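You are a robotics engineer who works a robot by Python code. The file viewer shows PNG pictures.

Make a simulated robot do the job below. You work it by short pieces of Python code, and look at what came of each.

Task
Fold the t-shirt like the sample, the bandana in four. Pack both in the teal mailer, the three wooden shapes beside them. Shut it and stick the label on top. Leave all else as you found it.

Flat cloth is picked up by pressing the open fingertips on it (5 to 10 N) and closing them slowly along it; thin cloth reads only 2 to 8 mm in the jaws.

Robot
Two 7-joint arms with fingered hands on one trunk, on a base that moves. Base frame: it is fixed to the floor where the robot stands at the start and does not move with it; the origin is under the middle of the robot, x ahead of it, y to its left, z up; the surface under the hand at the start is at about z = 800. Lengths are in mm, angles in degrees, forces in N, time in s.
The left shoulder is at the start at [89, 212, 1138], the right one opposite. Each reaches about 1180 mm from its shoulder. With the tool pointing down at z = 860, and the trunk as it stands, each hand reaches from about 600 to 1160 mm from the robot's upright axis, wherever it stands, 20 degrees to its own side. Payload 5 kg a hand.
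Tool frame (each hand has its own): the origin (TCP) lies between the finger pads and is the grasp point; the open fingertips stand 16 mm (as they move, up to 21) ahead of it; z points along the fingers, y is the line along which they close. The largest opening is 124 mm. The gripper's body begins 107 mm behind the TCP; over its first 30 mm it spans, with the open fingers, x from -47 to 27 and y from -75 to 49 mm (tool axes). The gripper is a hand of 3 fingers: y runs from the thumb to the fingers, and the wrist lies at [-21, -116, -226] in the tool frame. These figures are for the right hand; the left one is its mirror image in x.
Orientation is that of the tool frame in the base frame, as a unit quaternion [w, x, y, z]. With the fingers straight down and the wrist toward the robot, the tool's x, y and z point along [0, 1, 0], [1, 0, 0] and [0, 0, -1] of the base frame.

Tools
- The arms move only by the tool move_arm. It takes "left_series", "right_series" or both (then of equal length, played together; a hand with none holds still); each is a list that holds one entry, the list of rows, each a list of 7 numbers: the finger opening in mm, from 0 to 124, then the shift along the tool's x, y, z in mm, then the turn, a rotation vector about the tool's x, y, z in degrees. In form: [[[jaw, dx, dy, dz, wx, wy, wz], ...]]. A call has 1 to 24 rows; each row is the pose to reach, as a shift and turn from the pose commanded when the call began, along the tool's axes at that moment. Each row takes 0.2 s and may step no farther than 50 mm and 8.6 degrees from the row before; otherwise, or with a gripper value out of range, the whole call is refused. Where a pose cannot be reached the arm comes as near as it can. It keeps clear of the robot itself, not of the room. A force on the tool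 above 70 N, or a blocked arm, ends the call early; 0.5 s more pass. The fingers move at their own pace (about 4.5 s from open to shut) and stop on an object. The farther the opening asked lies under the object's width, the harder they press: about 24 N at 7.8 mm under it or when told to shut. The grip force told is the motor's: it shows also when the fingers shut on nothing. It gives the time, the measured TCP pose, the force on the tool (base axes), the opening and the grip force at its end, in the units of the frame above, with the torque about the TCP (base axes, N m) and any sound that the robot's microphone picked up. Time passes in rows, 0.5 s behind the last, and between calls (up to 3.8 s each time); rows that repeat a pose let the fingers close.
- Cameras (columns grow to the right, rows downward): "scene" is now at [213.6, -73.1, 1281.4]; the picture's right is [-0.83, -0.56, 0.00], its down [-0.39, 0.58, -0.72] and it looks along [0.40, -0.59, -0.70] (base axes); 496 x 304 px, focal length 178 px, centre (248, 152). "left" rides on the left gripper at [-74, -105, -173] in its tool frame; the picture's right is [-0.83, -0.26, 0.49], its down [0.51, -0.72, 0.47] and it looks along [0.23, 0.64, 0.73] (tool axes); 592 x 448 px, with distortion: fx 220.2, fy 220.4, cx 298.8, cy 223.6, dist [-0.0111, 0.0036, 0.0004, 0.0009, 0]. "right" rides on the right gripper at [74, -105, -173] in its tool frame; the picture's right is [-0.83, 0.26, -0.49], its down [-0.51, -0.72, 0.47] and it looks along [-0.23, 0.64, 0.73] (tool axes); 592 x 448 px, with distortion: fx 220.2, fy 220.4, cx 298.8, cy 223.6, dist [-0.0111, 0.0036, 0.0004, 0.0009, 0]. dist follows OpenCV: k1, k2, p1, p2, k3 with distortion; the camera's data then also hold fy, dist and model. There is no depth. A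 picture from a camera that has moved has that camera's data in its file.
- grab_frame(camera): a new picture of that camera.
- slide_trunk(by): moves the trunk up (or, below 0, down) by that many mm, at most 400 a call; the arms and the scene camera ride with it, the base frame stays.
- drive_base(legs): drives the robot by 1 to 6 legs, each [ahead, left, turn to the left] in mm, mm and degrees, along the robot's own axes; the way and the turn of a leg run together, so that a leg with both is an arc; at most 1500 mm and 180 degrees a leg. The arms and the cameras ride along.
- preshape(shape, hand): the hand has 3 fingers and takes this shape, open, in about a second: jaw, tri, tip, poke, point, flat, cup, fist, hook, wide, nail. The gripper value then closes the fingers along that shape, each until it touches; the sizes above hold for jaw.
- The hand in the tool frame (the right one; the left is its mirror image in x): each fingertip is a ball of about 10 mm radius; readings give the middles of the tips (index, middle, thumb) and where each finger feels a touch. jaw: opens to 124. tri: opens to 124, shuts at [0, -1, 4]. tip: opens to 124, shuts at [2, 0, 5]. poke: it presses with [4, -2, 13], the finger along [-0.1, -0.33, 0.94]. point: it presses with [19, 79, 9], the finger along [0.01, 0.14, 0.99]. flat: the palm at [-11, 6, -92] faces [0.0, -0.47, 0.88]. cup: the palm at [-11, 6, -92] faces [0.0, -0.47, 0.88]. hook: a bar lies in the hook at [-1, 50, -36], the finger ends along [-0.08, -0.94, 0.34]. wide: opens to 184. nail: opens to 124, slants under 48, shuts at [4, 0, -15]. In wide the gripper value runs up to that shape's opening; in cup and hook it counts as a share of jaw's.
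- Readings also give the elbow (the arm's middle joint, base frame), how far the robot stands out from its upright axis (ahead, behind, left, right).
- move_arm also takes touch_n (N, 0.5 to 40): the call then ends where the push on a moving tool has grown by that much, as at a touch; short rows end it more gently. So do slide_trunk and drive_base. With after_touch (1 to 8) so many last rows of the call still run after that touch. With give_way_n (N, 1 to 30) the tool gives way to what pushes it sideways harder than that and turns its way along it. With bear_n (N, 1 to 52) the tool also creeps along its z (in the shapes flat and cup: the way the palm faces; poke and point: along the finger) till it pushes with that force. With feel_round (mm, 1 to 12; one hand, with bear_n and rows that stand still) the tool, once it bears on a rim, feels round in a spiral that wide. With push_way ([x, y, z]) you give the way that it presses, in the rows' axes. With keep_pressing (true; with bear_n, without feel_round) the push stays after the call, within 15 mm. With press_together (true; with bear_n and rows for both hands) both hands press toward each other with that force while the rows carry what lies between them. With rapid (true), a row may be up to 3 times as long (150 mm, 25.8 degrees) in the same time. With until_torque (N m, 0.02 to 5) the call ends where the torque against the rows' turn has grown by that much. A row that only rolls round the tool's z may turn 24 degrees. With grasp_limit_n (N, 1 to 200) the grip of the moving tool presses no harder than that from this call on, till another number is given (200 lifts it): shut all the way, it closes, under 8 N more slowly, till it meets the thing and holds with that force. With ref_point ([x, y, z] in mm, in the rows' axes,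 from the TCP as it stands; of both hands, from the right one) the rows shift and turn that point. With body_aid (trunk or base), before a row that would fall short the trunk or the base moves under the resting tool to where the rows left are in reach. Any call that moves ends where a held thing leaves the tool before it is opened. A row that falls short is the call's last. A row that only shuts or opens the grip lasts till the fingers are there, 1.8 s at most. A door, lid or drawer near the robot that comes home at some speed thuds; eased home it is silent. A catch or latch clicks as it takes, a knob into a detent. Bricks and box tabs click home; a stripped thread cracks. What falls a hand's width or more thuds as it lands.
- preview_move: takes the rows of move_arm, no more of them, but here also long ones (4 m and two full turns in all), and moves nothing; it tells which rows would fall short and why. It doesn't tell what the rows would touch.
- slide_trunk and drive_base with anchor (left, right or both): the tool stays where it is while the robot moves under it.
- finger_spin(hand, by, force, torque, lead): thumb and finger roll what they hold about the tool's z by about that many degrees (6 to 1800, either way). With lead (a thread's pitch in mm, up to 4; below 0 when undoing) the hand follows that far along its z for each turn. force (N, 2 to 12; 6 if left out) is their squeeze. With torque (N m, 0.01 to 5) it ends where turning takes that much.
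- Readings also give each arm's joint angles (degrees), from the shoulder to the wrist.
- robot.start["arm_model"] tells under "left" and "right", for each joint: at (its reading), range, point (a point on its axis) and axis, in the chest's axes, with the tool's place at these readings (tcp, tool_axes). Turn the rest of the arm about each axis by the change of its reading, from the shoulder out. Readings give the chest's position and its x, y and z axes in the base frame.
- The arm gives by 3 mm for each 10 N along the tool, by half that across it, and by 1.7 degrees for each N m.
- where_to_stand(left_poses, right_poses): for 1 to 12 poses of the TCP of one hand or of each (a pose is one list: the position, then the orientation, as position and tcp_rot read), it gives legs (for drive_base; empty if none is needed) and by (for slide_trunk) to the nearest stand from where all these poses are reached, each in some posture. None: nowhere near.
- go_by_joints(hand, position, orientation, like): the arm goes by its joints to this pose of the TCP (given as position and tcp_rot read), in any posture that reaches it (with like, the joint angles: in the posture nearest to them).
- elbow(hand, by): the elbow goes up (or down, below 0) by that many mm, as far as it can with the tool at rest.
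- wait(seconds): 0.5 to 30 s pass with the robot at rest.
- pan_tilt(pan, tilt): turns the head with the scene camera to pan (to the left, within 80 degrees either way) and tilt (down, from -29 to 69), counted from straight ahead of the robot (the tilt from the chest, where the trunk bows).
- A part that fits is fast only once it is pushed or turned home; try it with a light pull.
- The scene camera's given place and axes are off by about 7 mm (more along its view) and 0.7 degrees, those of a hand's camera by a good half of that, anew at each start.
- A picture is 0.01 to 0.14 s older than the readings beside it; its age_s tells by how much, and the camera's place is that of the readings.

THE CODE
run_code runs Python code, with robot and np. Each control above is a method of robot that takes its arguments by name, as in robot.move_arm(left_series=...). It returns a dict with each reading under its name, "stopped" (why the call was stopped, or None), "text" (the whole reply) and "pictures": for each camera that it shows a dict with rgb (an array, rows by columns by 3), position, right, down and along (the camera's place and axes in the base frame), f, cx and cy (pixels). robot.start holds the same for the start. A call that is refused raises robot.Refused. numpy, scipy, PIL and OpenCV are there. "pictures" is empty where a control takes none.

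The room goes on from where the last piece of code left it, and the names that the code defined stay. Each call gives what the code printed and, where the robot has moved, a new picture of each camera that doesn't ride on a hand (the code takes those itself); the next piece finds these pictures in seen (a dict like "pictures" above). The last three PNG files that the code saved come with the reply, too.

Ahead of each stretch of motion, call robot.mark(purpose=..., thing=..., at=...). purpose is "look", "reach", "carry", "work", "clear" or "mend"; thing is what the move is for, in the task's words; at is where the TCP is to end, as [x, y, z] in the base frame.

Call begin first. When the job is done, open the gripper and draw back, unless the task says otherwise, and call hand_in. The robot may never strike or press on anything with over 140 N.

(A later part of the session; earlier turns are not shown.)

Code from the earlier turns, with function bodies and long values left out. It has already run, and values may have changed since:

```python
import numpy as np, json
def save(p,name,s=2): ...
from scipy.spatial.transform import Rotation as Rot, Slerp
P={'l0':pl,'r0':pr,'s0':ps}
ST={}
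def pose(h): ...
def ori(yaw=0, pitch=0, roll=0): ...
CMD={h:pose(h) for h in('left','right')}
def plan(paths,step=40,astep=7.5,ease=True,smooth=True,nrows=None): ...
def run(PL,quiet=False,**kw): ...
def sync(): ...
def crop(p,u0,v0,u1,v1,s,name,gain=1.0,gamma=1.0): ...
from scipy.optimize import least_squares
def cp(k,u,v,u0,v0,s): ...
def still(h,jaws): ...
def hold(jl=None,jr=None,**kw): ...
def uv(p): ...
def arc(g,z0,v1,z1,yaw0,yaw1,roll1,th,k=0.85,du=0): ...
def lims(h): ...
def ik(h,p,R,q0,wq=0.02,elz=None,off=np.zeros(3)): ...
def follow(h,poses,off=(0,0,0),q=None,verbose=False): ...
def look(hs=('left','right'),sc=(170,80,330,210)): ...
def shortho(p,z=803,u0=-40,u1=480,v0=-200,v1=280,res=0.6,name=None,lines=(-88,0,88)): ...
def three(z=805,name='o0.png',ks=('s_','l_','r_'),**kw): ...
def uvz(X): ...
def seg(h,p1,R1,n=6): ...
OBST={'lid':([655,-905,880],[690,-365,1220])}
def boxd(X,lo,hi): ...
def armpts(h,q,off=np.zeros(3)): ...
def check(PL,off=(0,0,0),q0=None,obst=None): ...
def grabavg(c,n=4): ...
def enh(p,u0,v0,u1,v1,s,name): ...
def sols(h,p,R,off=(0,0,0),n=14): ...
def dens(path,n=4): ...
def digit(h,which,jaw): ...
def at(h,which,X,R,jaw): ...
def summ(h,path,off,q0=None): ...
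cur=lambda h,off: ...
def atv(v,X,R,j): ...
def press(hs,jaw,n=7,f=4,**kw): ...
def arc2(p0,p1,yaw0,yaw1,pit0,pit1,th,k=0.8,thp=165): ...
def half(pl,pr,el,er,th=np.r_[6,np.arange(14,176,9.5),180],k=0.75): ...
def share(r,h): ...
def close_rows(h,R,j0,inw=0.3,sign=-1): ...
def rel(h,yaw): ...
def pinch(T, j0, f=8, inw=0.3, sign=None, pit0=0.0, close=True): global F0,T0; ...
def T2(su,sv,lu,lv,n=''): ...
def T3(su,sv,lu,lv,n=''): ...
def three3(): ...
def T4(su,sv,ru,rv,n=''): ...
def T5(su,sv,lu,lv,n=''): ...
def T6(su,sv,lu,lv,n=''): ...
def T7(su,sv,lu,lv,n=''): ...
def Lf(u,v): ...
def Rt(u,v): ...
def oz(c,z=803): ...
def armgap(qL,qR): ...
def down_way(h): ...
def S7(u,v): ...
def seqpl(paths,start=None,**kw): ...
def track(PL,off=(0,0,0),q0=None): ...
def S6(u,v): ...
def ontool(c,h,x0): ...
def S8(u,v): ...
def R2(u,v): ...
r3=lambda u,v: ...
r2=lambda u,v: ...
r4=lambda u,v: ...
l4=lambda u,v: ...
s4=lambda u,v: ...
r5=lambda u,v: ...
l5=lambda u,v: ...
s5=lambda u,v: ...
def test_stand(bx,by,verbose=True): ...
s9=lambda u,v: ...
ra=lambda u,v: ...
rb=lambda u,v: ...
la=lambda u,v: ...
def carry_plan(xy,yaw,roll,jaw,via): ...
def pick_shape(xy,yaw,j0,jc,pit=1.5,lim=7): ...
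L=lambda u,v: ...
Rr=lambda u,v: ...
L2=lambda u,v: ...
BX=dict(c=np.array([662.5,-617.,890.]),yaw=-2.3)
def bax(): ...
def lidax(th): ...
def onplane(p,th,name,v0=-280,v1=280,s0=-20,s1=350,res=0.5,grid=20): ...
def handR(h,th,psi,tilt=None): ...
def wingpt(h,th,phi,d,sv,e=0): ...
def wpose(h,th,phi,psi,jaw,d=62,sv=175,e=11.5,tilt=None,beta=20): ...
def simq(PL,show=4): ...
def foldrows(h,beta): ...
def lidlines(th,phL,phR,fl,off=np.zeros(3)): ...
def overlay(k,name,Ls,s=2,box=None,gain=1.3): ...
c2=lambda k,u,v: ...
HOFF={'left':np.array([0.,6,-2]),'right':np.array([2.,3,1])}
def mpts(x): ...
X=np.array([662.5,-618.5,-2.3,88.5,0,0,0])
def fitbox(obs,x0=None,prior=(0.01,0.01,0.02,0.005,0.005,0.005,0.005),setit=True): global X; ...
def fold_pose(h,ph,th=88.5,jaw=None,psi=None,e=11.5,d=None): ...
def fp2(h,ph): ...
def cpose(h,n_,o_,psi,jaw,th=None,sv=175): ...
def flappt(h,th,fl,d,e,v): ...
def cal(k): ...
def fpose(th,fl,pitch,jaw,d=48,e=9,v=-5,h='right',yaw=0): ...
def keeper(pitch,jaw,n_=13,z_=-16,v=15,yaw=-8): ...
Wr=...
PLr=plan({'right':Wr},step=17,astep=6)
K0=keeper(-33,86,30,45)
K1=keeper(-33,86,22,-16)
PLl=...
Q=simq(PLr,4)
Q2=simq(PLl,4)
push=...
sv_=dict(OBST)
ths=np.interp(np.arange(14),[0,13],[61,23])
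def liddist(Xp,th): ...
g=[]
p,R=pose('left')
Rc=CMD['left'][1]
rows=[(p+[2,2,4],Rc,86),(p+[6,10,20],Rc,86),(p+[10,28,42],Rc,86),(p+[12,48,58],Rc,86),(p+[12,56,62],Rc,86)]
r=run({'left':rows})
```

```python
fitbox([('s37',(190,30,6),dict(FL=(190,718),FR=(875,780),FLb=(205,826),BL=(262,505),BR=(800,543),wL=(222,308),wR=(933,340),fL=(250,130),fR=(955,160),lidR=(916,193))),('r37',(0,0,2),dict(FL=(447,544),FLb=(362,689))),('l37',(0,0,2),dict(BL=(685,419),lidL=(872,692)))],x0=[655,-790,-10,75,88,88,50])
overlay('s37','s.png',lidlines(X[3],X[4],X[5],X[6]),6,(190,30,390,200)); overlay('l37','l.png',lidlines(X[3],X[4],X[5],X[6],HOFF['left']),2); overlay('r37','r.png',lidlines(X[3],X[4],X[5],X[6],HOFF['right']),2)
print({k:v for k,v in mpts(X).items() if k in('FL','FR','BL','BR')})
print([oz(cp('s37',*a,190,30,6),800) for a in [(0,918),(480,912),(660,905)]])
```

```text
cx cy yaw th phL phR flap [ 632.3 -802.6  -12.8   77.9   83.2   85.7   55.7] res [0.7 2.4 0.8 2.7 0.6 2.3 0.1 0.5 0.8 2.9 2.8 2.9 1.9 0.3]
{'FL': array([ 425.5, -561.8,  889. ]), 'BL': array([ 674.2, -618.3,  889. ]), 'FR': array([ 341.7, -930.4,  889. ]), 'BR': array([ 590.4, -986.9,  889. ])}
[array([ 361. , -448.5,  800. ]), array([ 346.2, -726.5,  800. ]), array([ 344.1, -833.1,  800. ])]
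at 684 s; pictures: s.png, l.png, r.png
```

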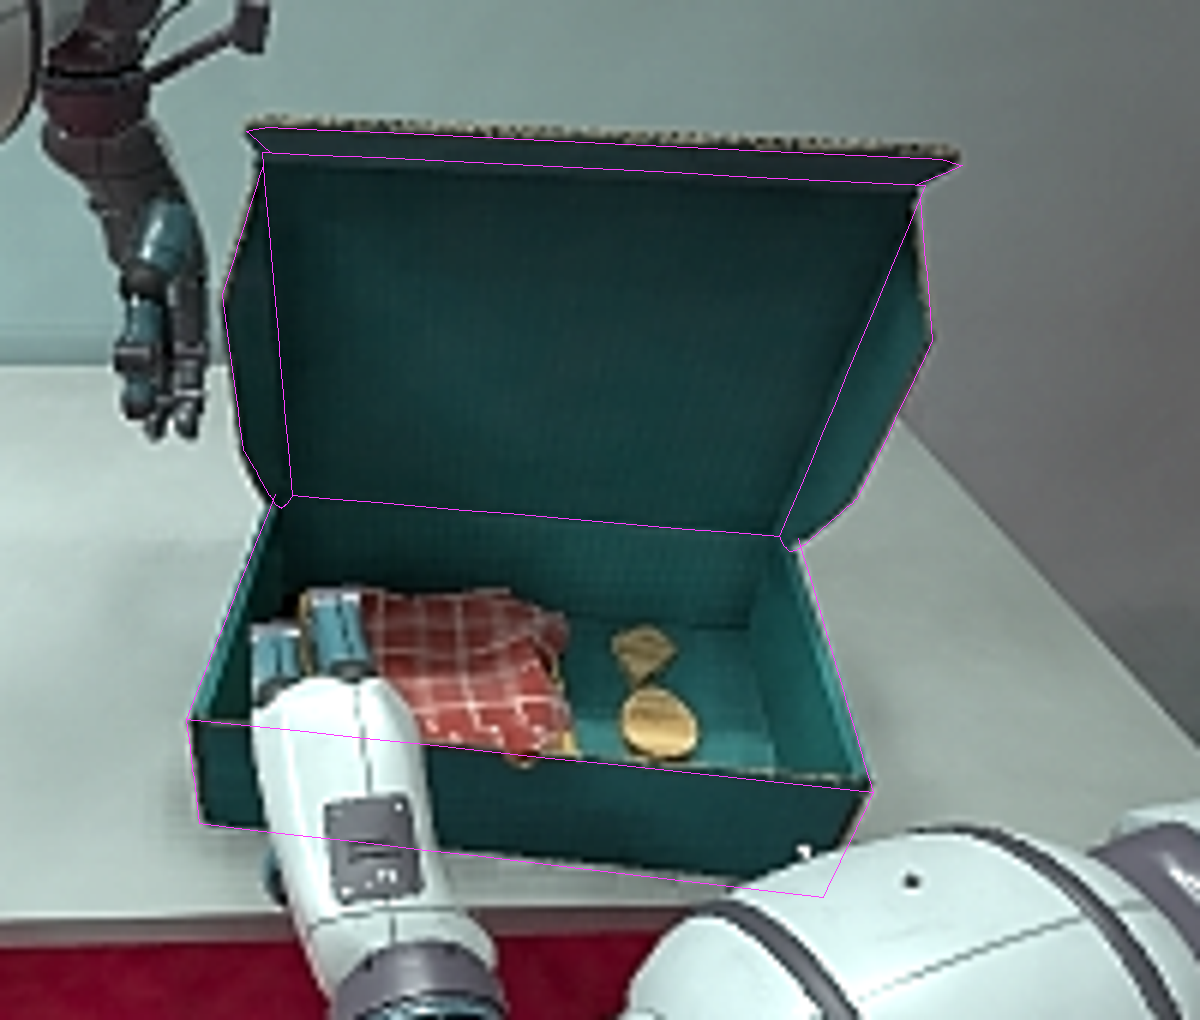

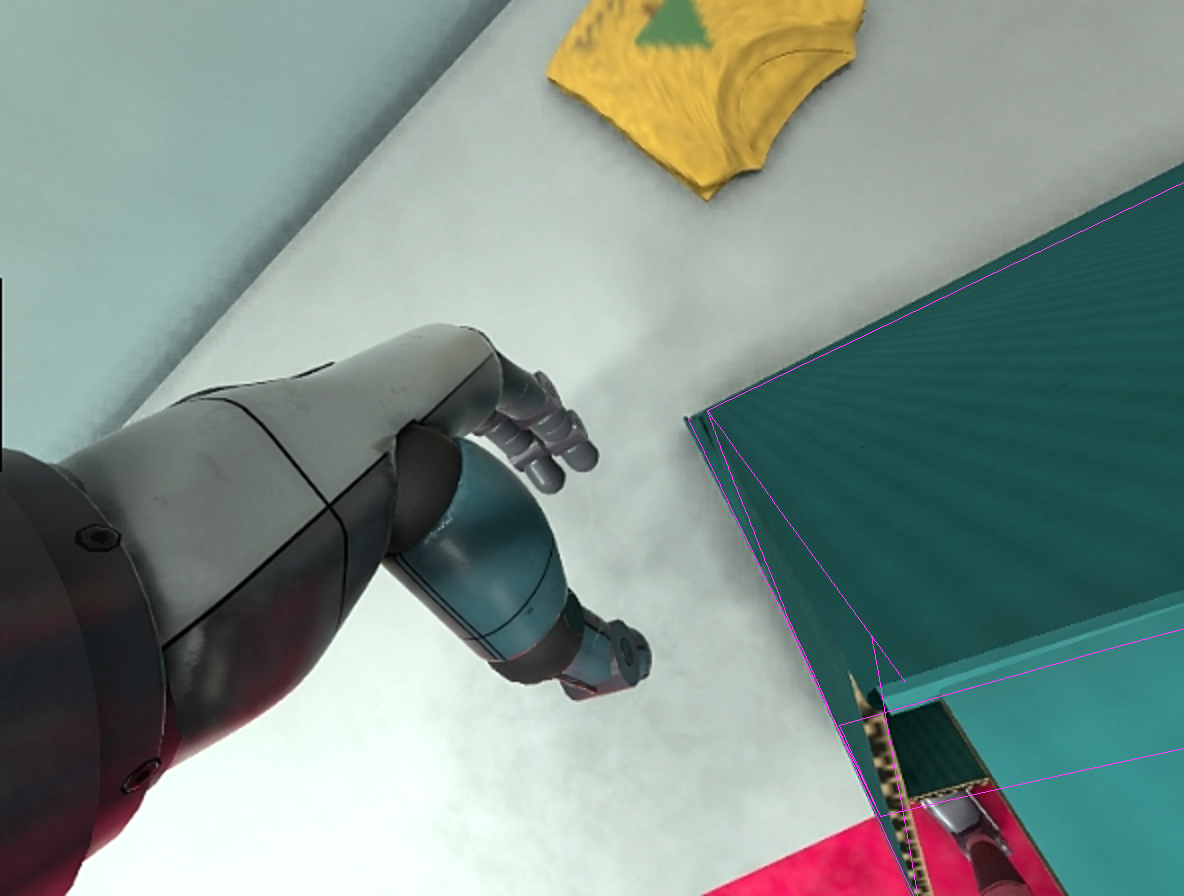

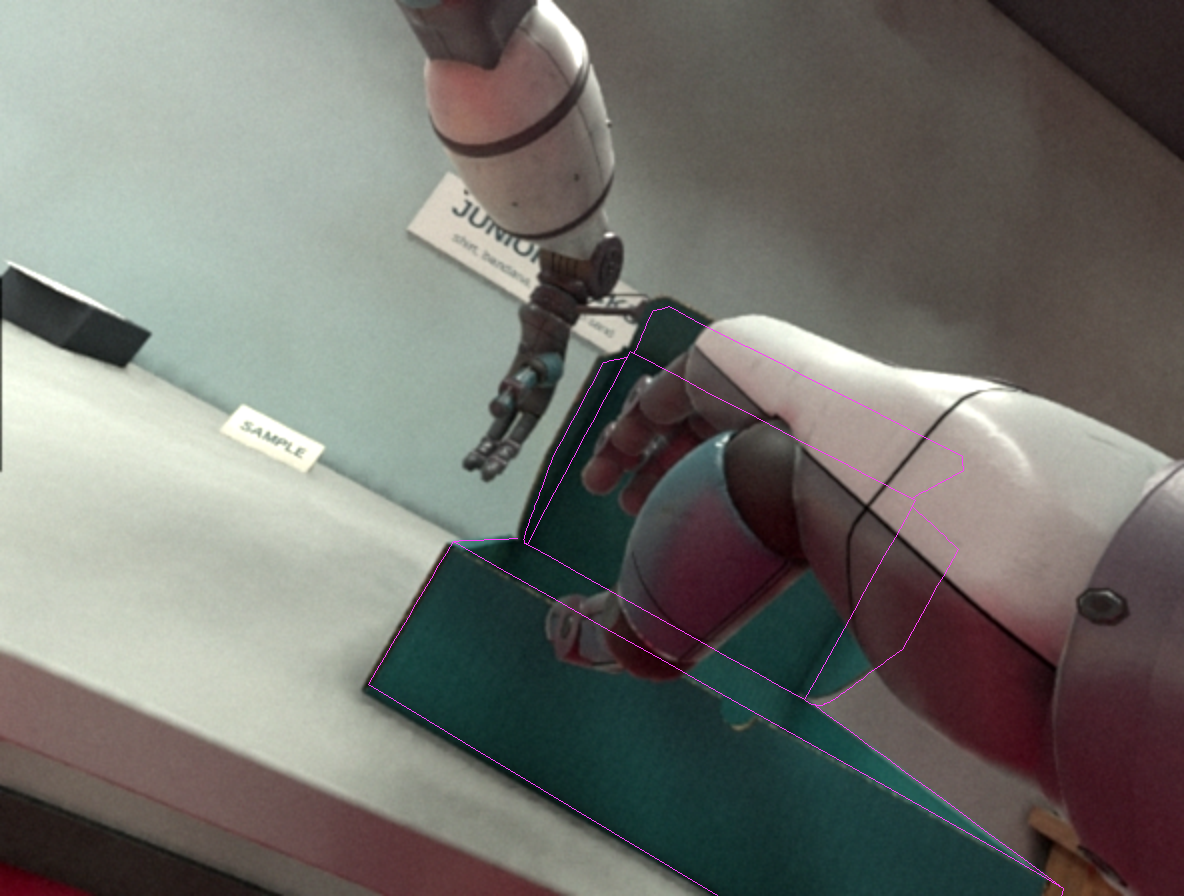

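```python
TH,FL=X[3],X[6]; sync(); VV=110
def ppose(th,fl,pitch,jaw,d=52,v=VV,yaw=12):
    R=ori(BX['yaw']+yaw,pitch,0); return (flappt('right',th,fl,d,0,v)-R.apply([0,0,4]),R,jaw)
pre=ppose(TH,FL,76,44,120)
PL=plan({'right':[([365,-628,1060],ori(3,68,0),50),(pre[0]+[-40,6,-5],pre[1],44),pre]},step=40)
low=[ppose(th,fl,pi,0) for th,fl,pi in [(TH,FL,76),(65,55,82),(50,52,87),(40,50,89),(33,48,90)]]
print(pre[0],[x[0] for x in low])
Q=simq({'right':PL['right']+low},3)
qL=np.array(ST['left_joint angles']); print(min(armgap(qL,q) for q in Q['right']))
def kpose(th,sv=90,v=125,rho=45,nb=11.5,e=11.5,zb=-22,h='left'):
    f,l,u=bax(); s,_,n=lidax(th); c=BX['c']+HOFF['left']+v*l
    T=c+sv*s+e*n; M=c+nb*f+zb*u
    def res(x):
        R=ori(BX['yaw'],-x[0],-rho); dT=R.apply(digit('left','thumb',x[1])); dM=R.apply([15,x[1]/2+9.3,5.2]); d=(dM-dT)-(M-T)
        return [d@f,d@u]
    x=least_squares(res,[35,85]).x; R=ori(BX['yaw'],-x[0],-rho)
    return (T-R.apply(digit('left','thumb',x[1])),R,float(x[1]))
for th in(33,21,13,0):
    k=kpose(th); q,e1,e2=ik('left',k[0],k[1],qL); print(th,k[0],round(k[2]),round(e1,1),q,round(armgap(q,Q['right'][-1])))
```

```text
[ 495.3 -656.  1181.7] [array([ 556.7, -670. , 1156. ]), array([ 501.8, -657.5, 1127.2]), array([ 447.3, -645.2, 1080.9]), array([ 418. , -638.5, 1042.7]), array([ 401.2, -634.7, 1013.7])]
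right max step [ 5.   1.7  5.   8.2 12.8  7.5  4.8]
    0 [ 105.9   38.  -105.   138.3  -34.4  -99.5   95. ] [  186.7 -1094.2  1008.8]
    3 [ 111.5   38.1 -100.4  142.1  -31.9 -102.4   90.6] [  197.9 -1094.7  1048.9]
    6 [ 118.6   39.4  -94.   141.2  -26.6 -100.8   87.8] [  200.7 -1103.   1102.3]
    9 [122.4  40.9 -91.1 130.5 -24.8 -90.9  90.5] [  195.  -1113.2  1130.3]
    12 [117.   40.5 -95.8 125.3 -39.1 -89.5  96.3] [  193.8 -1110.9  1090.9]
    15 [ 105.9   36.3 -106.8  127.5  -64.1 -103.    95.2] [  193.6 -1082.4  1005.4]
    15 [ 105.9   36.3 -106.8  127.5  -64.1 -103.    95.2] [  193.6 -1082.4  1005.4]
129.59060277938946
33 [ 637.6 -668.   912.1] 93 0.0 [117.6  15.6 -81.4  46.1 112.7 -74.7  41.4] 207
21 [ 631.4 -666.6  905.1] 91 0.0 [116.   21.7 -81.4  58.5 108.9 -64.   42.3] 217
13 [ 628.1 -665.8  899.8] 90 0.0 [114.7  25.  -81.2  64.9 105.6 -57.2  42.3] 213
0 [ 624.3 -665.   890.4] 86 0.0 [112.   29.2 -80.6  73.4  99.3 -46.4  42. ] 207
at 684 s; pictures: none, as the robot has not moved
```

```python
PL=plan({'right':[([372,-621,985],ori(4,64,0),52),([425,-640,1125],ori(1,72,0),46),pre]},step=40)
robot.mark(purpose='mend',thing='teal mailer (front flap)',at=[float(v) for v in low[0][0]])
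r=run(PL)
P['s38']=grabavg('scene',5); P['r38']=grabavg('right',3); P['l38']=grabavg('left',3)
overlay('s38','s.png',lidlines(X[3],X[4],X[5],X[6]),6,(190,30,390,200)); overlay('l38','l.png',lidlines(X[3],X[4],X[5],X[6],HOFF['left']),2); overlay('r38','r.png',lidlines(X[3],X[4],X[5],X[6],HOFF['right']),2)
```

```text
t 686.8 stopped: None
  right [492.4, -656.2, 1181.8] F [0.5, -1.1, 1.8] open 45.9 grip 0.0 J [123.2, 41.1, -91.7, 128.8, -24.6, -89.4, 92.1] elb [193.9, -1114.0, 1134.1]
  > right joints allow a turn about the tool's z of: [120.0, -100.0]
  > stops so far: 1
at 687 s; pictures: scene, s.png, l.png, r.png
```

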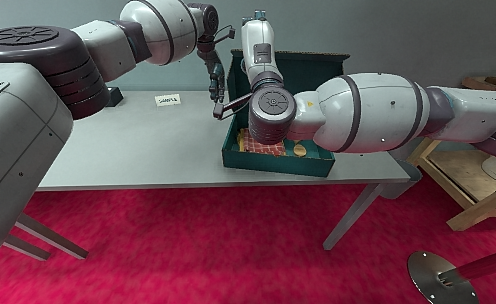

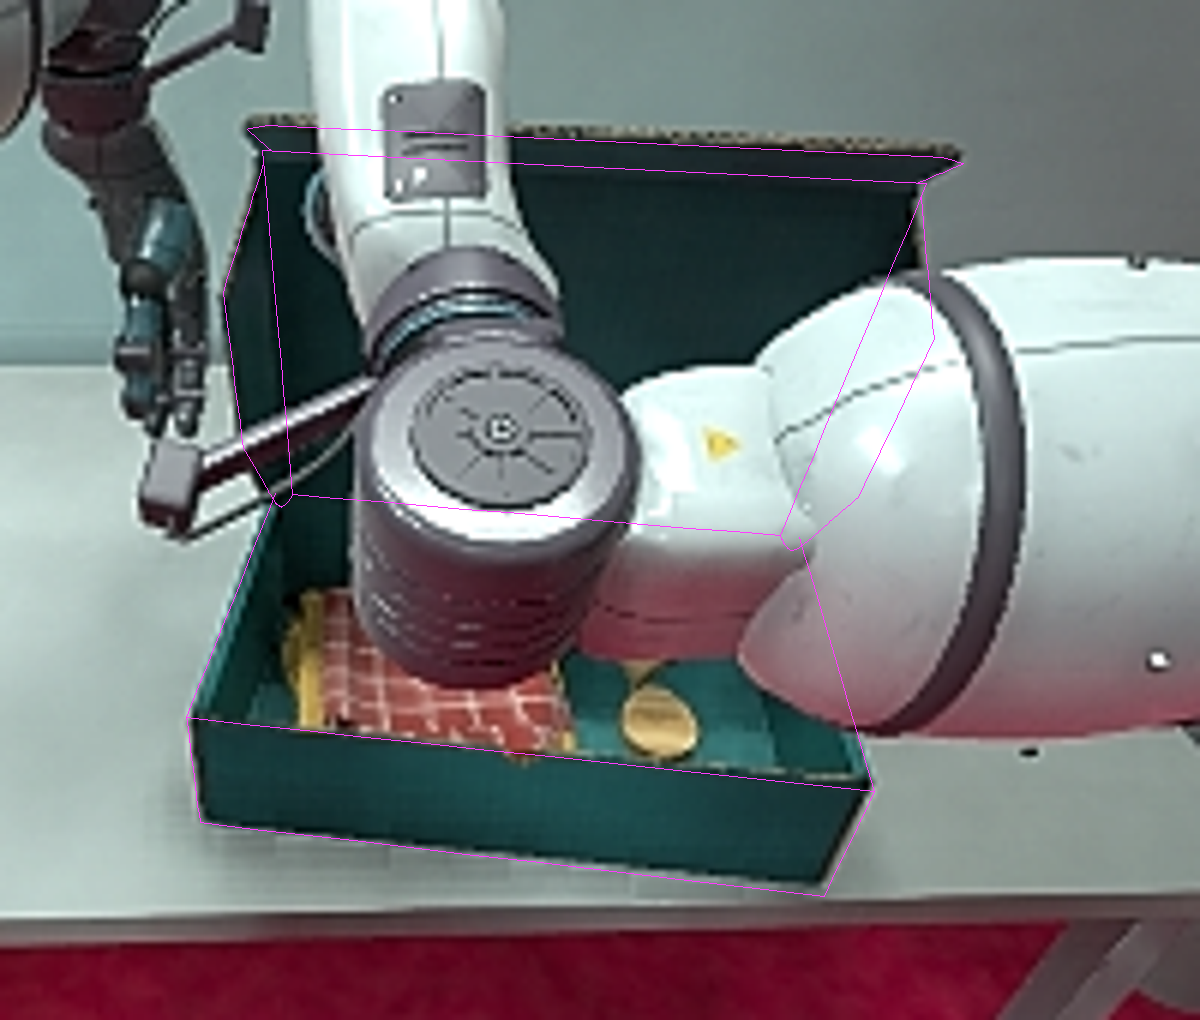

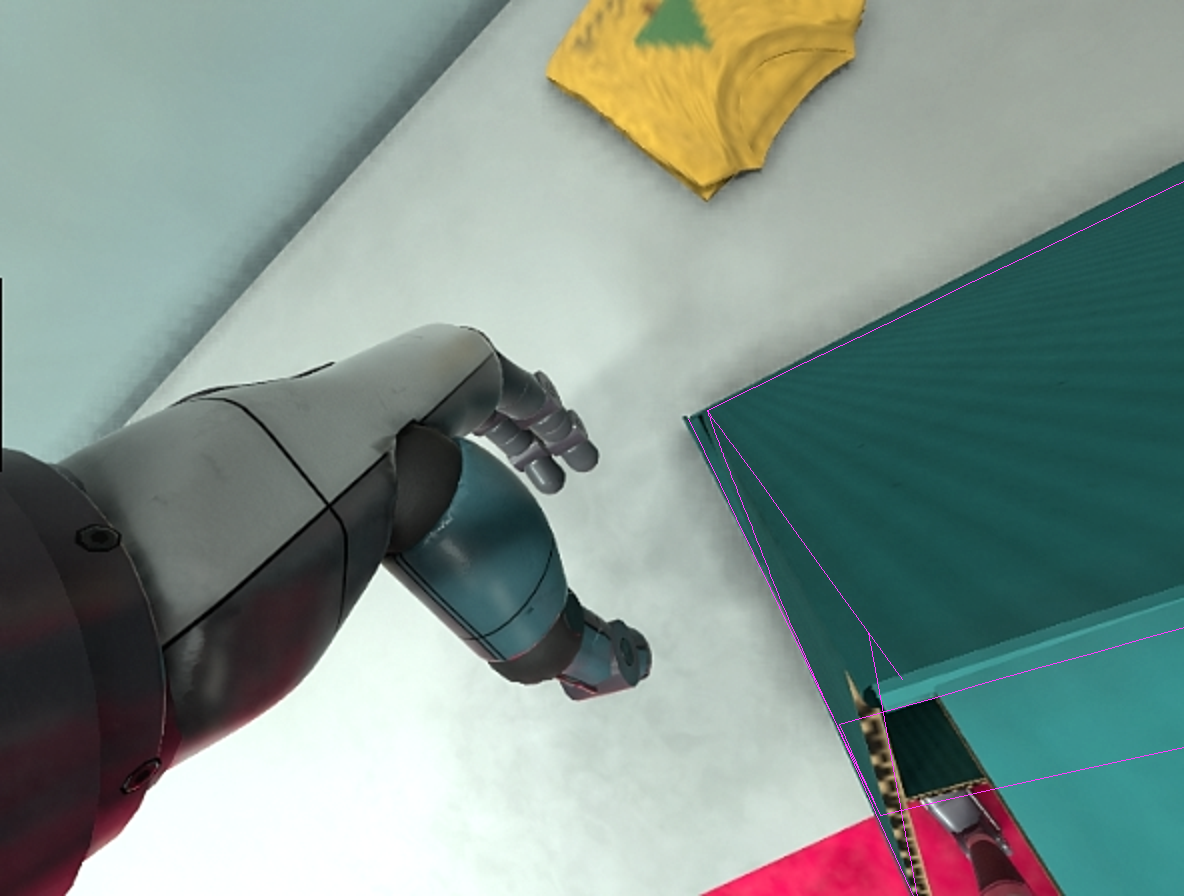

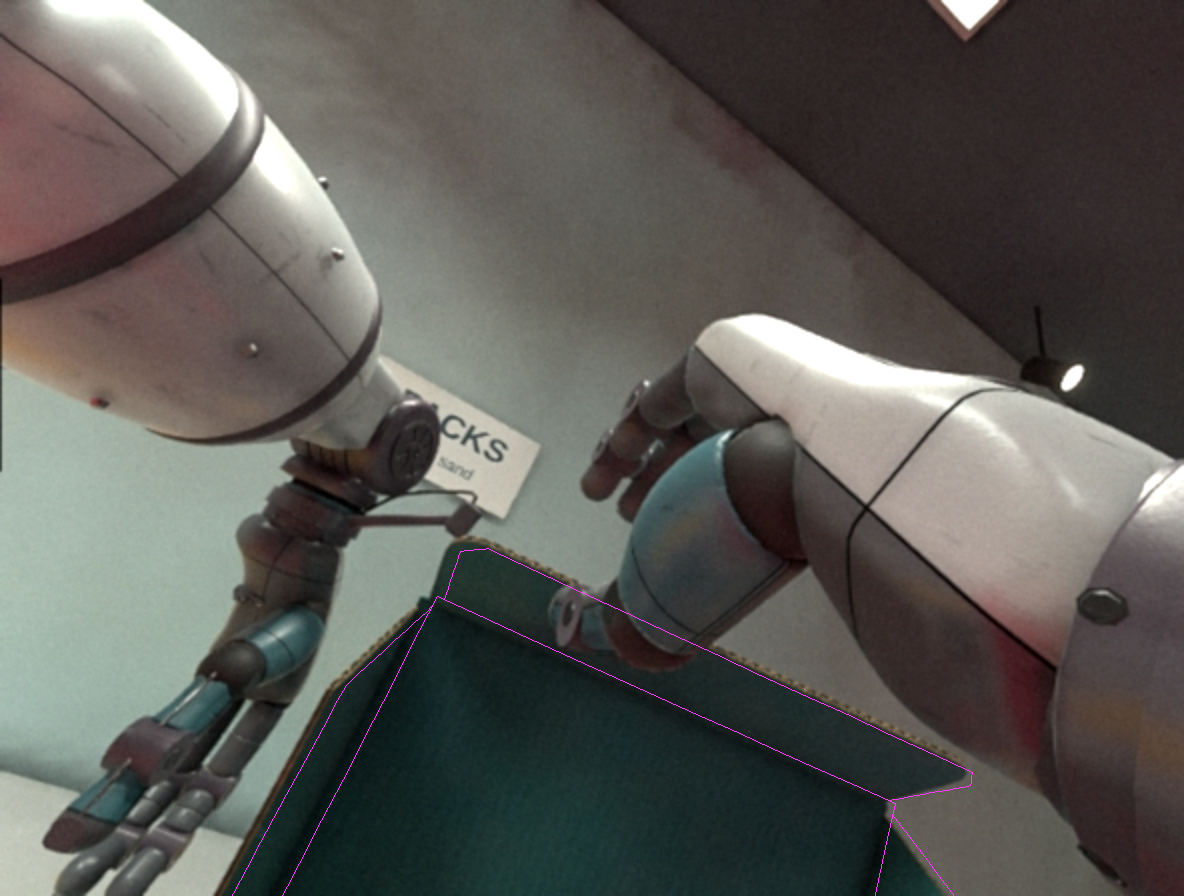

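```python
fitbox([('s38',(190,30,6),dict(FL=(190,718),FR=(875,780),FLb=(205,826),FRb=(826,884),BL=(262,505))),('s37',(190,30,6),dict(FR=(875,780),BR=(800,543),fL=(250,130),fR=(955,160))),('r38',(0,0,2),dict(lidR=(887,803),lidL=(424,597),fL=(456,539),fR=(973,780)))],x0=[635,-800,-11.5,78,86,86,53])
TH,FL=X[3],X[6]; sync()
overlay('r38','r.png',lidlines(X[3],X[4],X[5],X[6],HOFF['right']),2)
eng=[ppose(TH,FL,76,j,d) for d,j in((108,42),(90,36),(72,28),(58,20),(50,12),(48,0),(48,0),(48,0))]
print(CMD['right'][0],eng[0][0],eng[-1][0])
r=run({'right':eng},grasp_limit_n=18); print(r.get('right_touch'))
F00=np.array(r['right_wrist_force'])
P['r39']=grabavg('right',2); overlay('r39','r2.png',lidlines(X[3],X[4],X[5],X[6],HOFF['right']),2)
```

```text
cx cy yaw th phL phR flap [ 636.8 -796.8  -10.8   76.1   86.    86.    53.2] res [0.9 0.2 0.6 0.3 1.6 0.4 3.  1.3 0.7 1.9 2.  5.6 1.1]
[ 492.4 -656.2 1181.8] [ 499.  -655.9 1176.8] [ 553.3 -666.3 1153.4]
t 688.9 stopped: None
  right [553.2, -666.7, 1154.1] F [0.0, -1.2, 2.6] open 0.0 grip 7.2 J [121.4, 41.8, -92.7, 120.8, -27.2, -80.3, 97.0] elb [189.8, -1119.0, 1120.9]
  > right_touch: [[9.1, 1.7, 3.0], [-15.0, 0.4, 3.7], [-0.9, -2.3, 6.1]]
  > right joints allow a turn about the tool's z of: [140.0, -100.0]
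  > stops so far: 1
[[9.1, 1.7, 3.0], [-15.0, 0.4, 3.7], [-0.9, -2.3, 6.1]]
at 689 s; pictures: scene, r.png, r2.png
```

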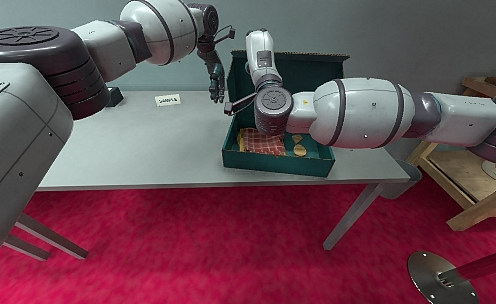

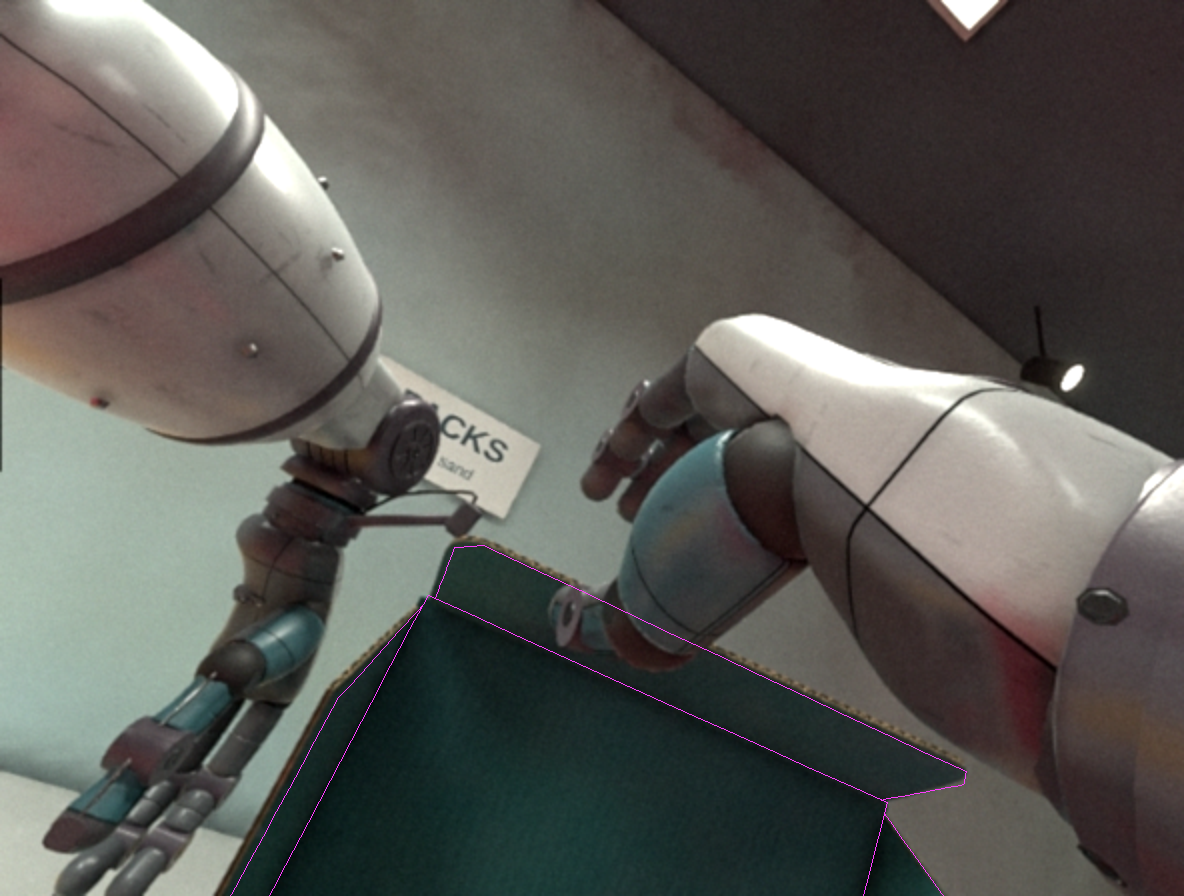

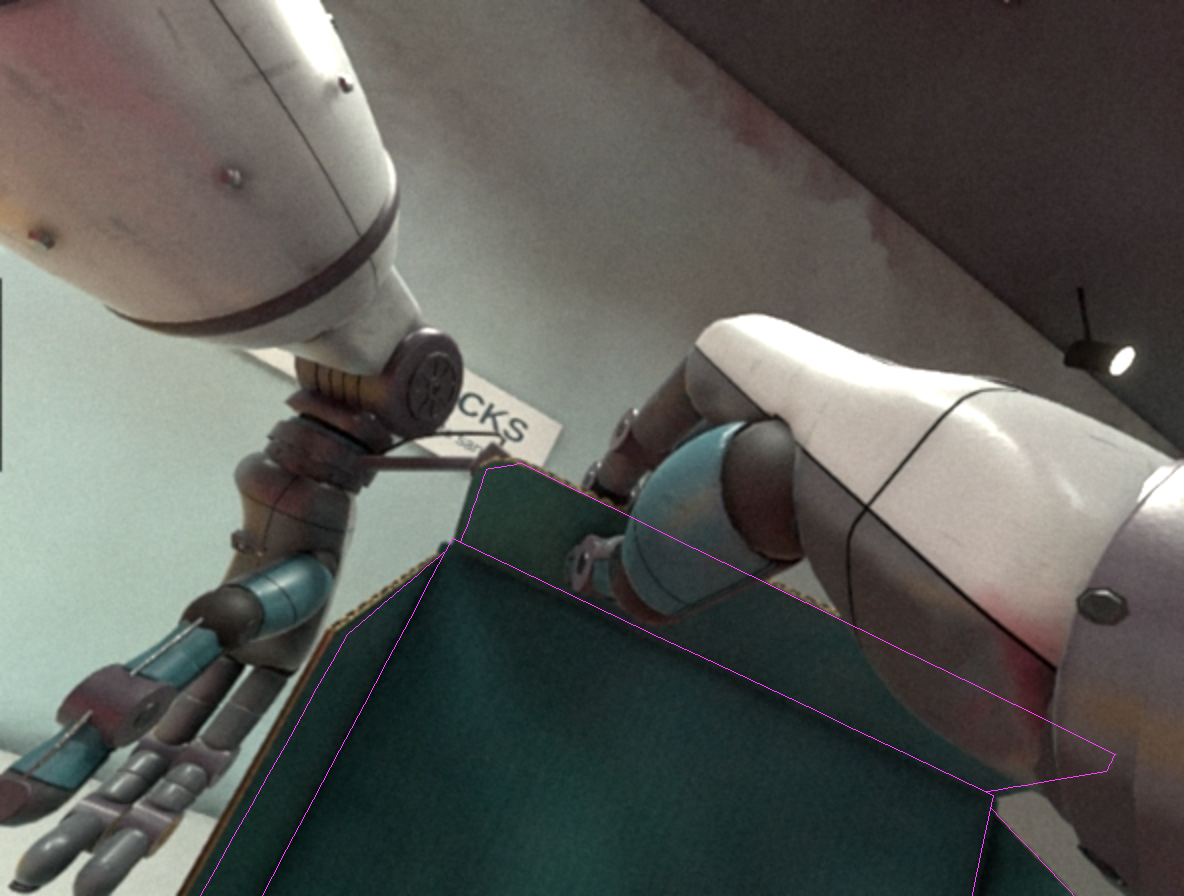

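```python
robot.mark(purpose='work',thing='teal mailer (lid)',at=[float(v) for v in ppose(33,50,90,0,48)[0]])
def lowpose(th): return ppose(th,np.interp(th,[33,50,76],[50,54,FL]),np.interp(th,[33,50,65,76],[90,86,81,76]),0,48)
r=run({'right':[lowpose(t) for t in (TH,TH-1.5,72,68,64,60,56,53,52,52)]}); print(r.get('right_touch'),r['right_torque'])
P['s40']=grabavg('scene',4); P['r40']=grabavg('right',3); P['l40']=grabavg('left',3)
Ls=lambda o: lidlines(52,86,86,54,o)
overlay('s40','s.png',Ls(np.zeros(3)),6,(190,30,390,200)); overlay('l40','l.png',Ls(HOFF['left']),2); overlay('r40','r.png',Ls(HOFF['right']),2,gain=1.6)
```

```text
t 691.3 stopped: None
  right [457.2, -648.7, 1090.2] F [4.2, -2.5, 9.7] open 0.0 grip 18.0 J [113.5, 40.6, -100.0, 128.4, -49.0, -93.1, 97.3] elb [189.1, -1111.1, 1062.9]
  > right_touch: [[7.9, 0.7, 5.7], [-16.3, 1.6, 6.3], [-0.7, -2.9, 0.9]]
  > right joints allow a turn about the tool's z of: [170.0, -300.0]
  > stops so far: 1
[[7.9, 0.7, 5.7], [-16.3, 1.6, 6.3], [-0.7, -2.9, 0.9]] [-0.16, 0.01, 0.29]
at 691 s; pictures: scene, s.png, l.png, r.png
```

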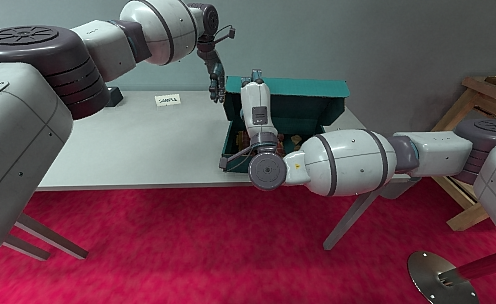

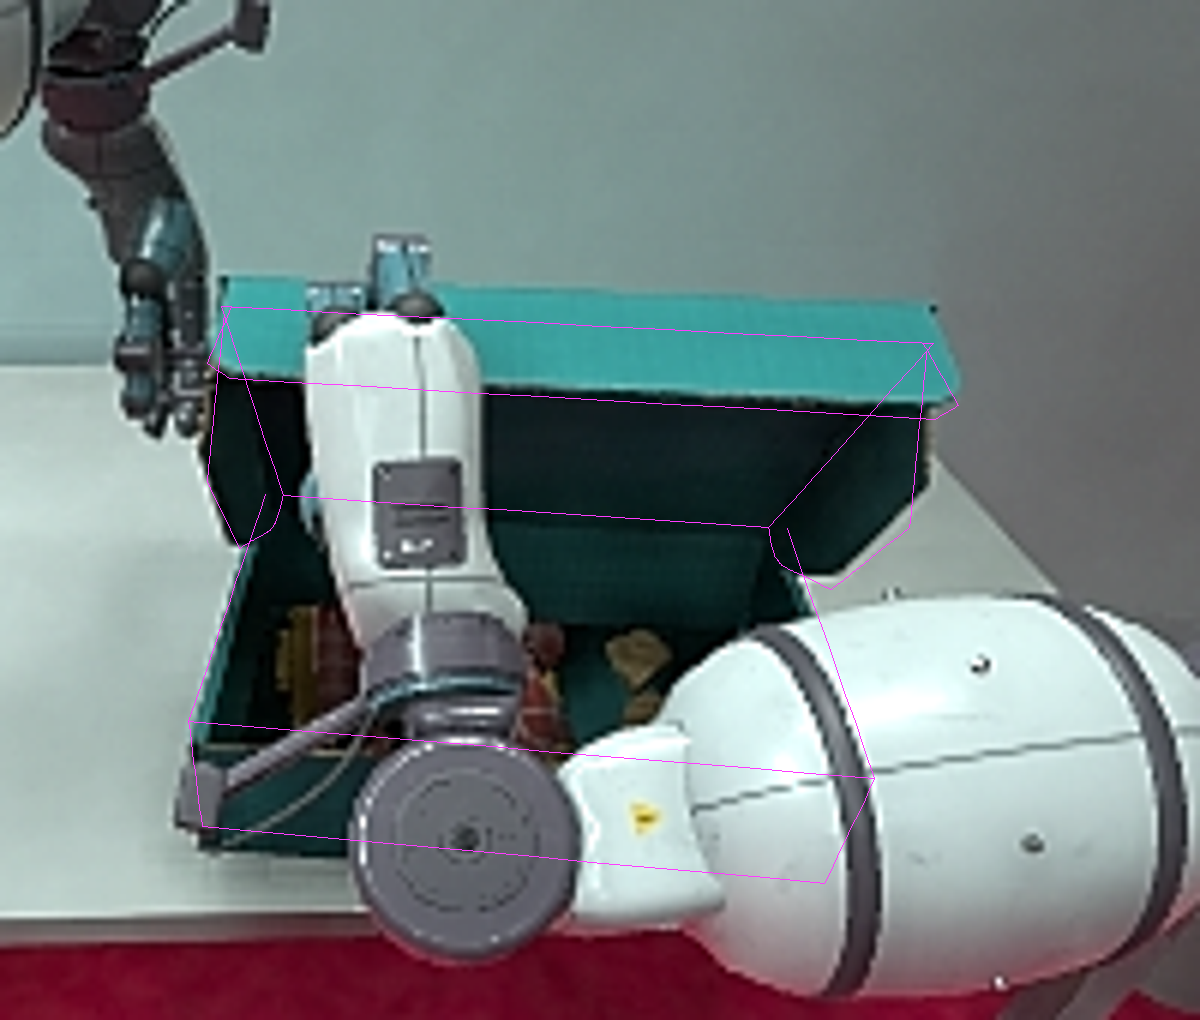

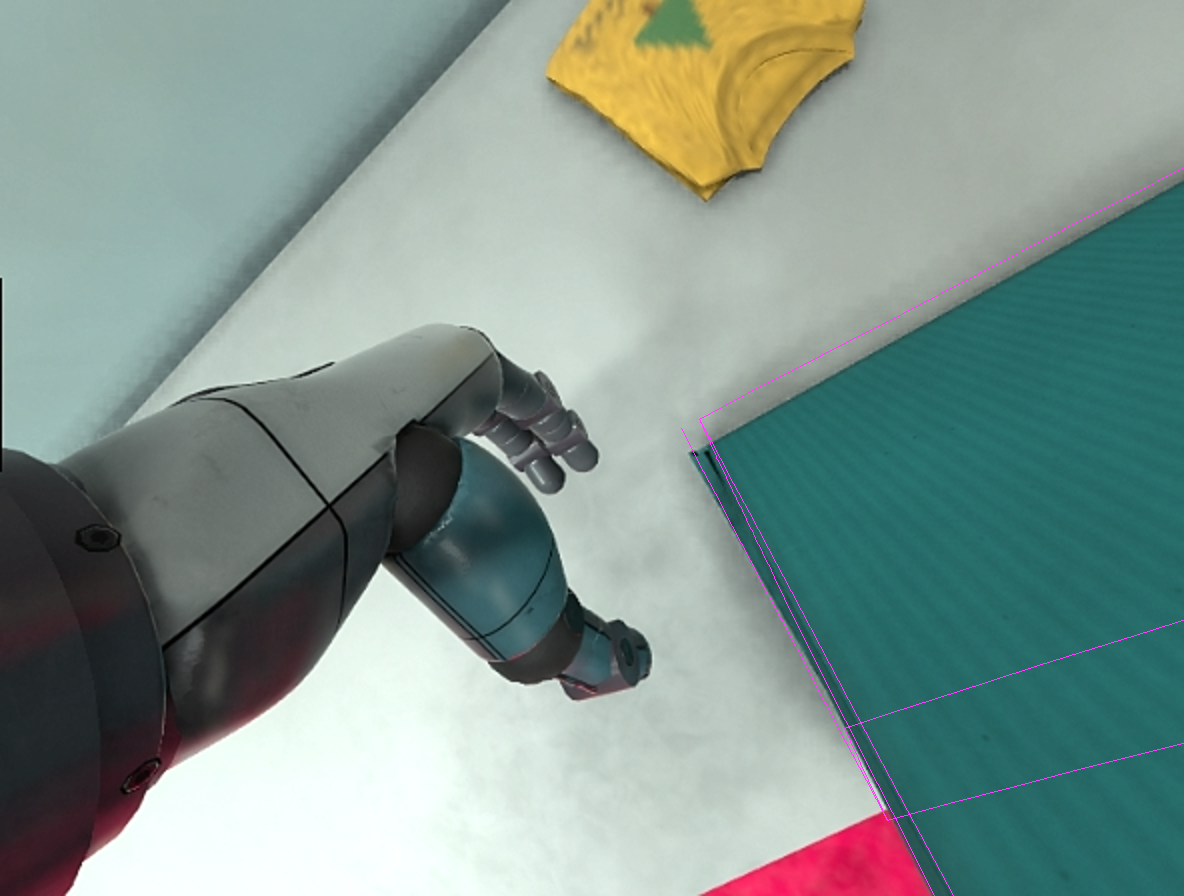

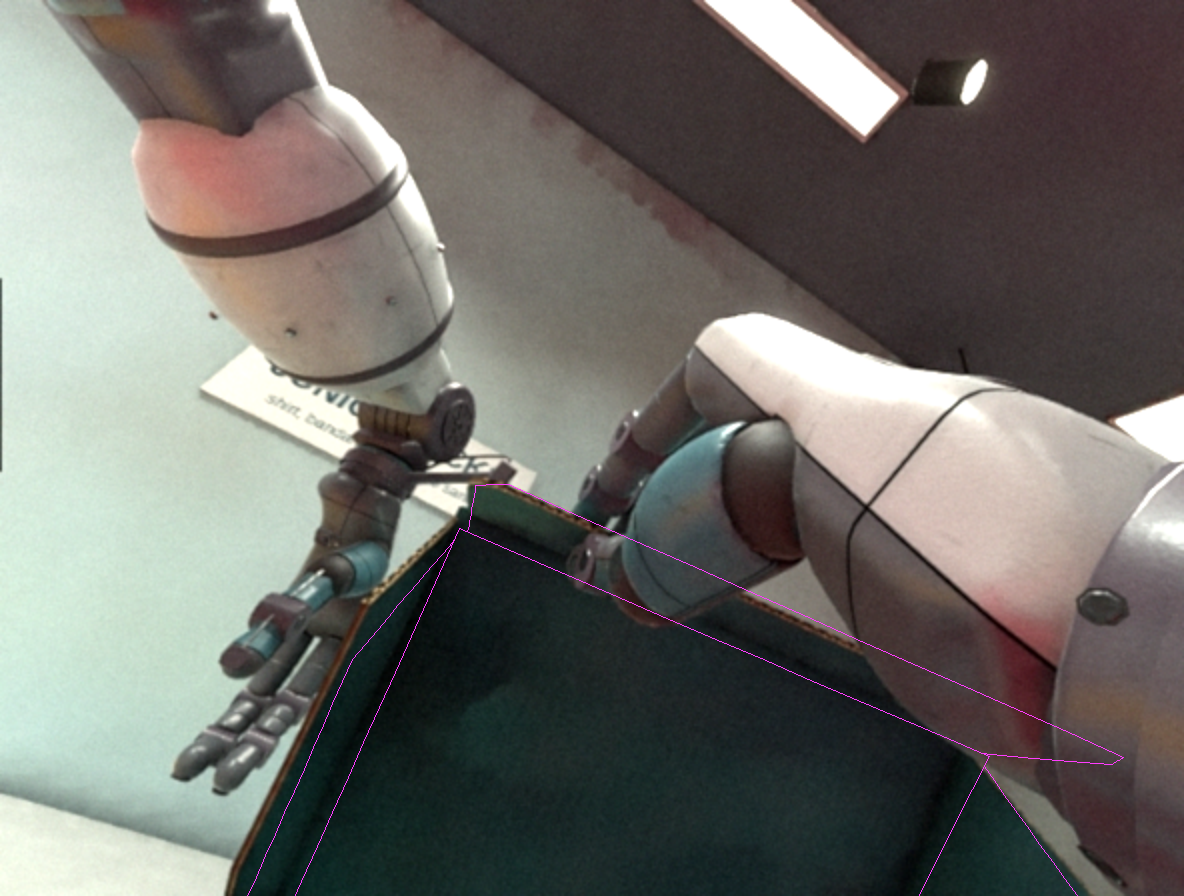

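```python
P['s40']=grabavg('scene',10); P['l40']=grabavg('left',8)
crop(P['l40'],330,210,480,448,4,'l.png',gain=2.0)
crop(P['s40'],212,90,262,160,14,'s1.png',gain=2.2,gamma=0.8)
crop(P['s40'],300,90,360,145,16,'s2.png',gain=2.2,gamma=0.8)
```

```text
at 691 s; pictures: l.png, s1.png, s2.png
```

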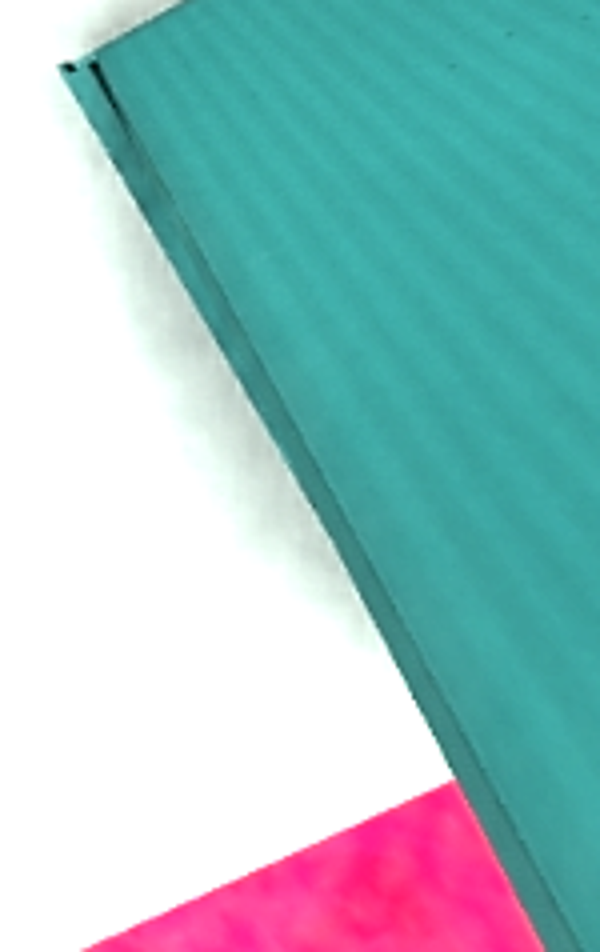

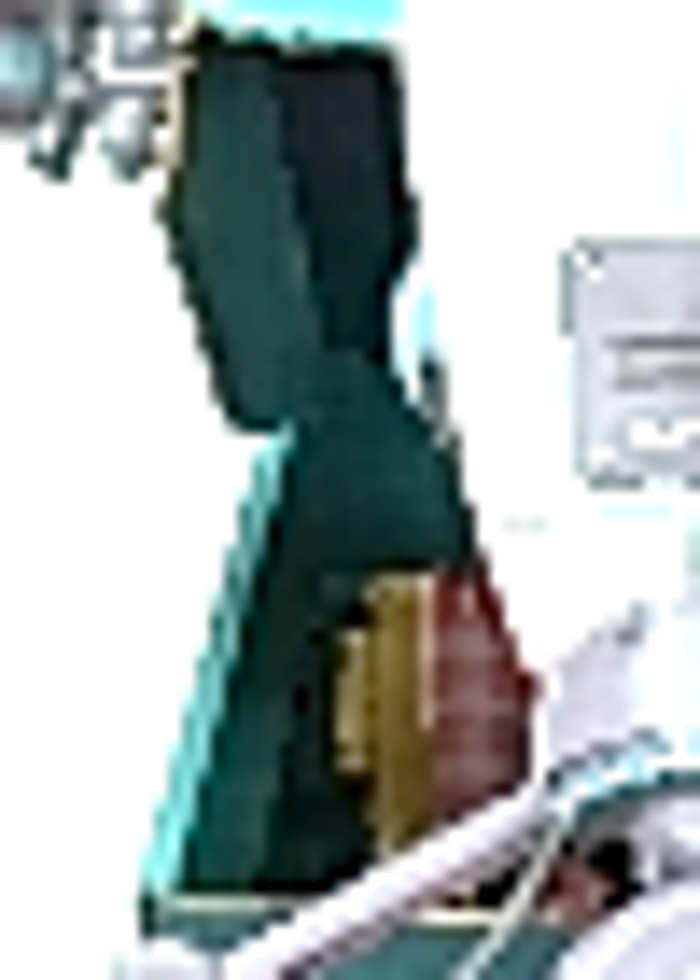

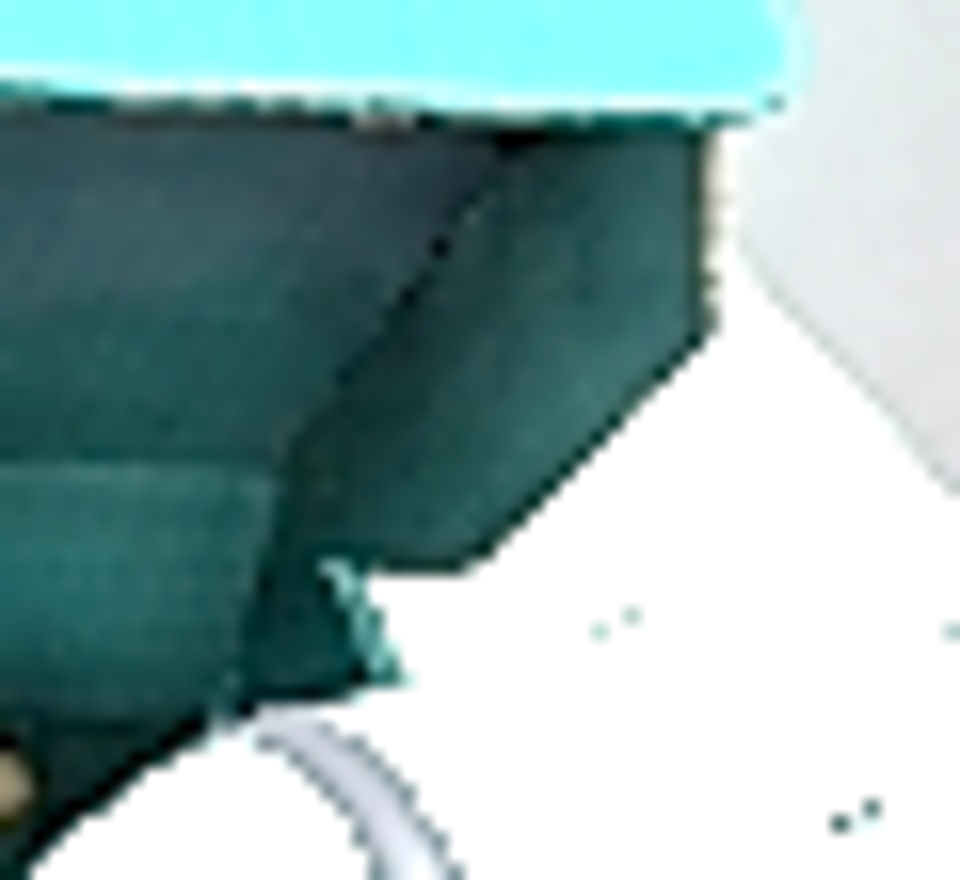

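```python
fitbox([('s40',(190,30,6),dict(FL=(190,744),FLb=(203,851),lidL=(222,279),lidR=(936,306),wL=(203,452),wR=(930,482))),('l40',(0,0,2),dict(BL=(689,453))),('r40',(0,0,2),dict(lidL=(460,509),wL=(365,603)))],x0=[620,-795,-9,58,84,86,70],prior=(0.01,0.01,0.2,0.005,0.005,0.005,0.005))
overlay('s40','s.png',lidlines(*X[3:]),6,(190,30,390,200)); overlay('l40','l.png',lidlines(*X[3:],HOFF['left']),2)
print(CMD['right'][0],ppose(X[3],70,86,0,48)[0],ppose(X[3],65,86,0,48)[0],{k:v for k,v in mpts(X).items() if k in('FL','FR','BL','BR')})
```

```text
cx cy yaw th phL phR flap [ 627.1 -790.9   -9.2   57.6   80.2   82.9   70. ] res [0.3 0.6 1.3 1.1 2.1 1.  0.8 3.1 0.4]
[ 457.1 -647.9 1086.7] [ 464.1 -650.7 1092.1] [ 463.4 -650.6 1096.3] {'FL': array([ 405.4, -563.7,  889. ]), 'BL': array([ 657.1, -604.3,  889. ]), 'FR': array([ 345.2, -936.9,  889. ]), 'BR': array([ 597. , -977.5,  889. ])}
at 691 s; pictures: s.png, l.png
```

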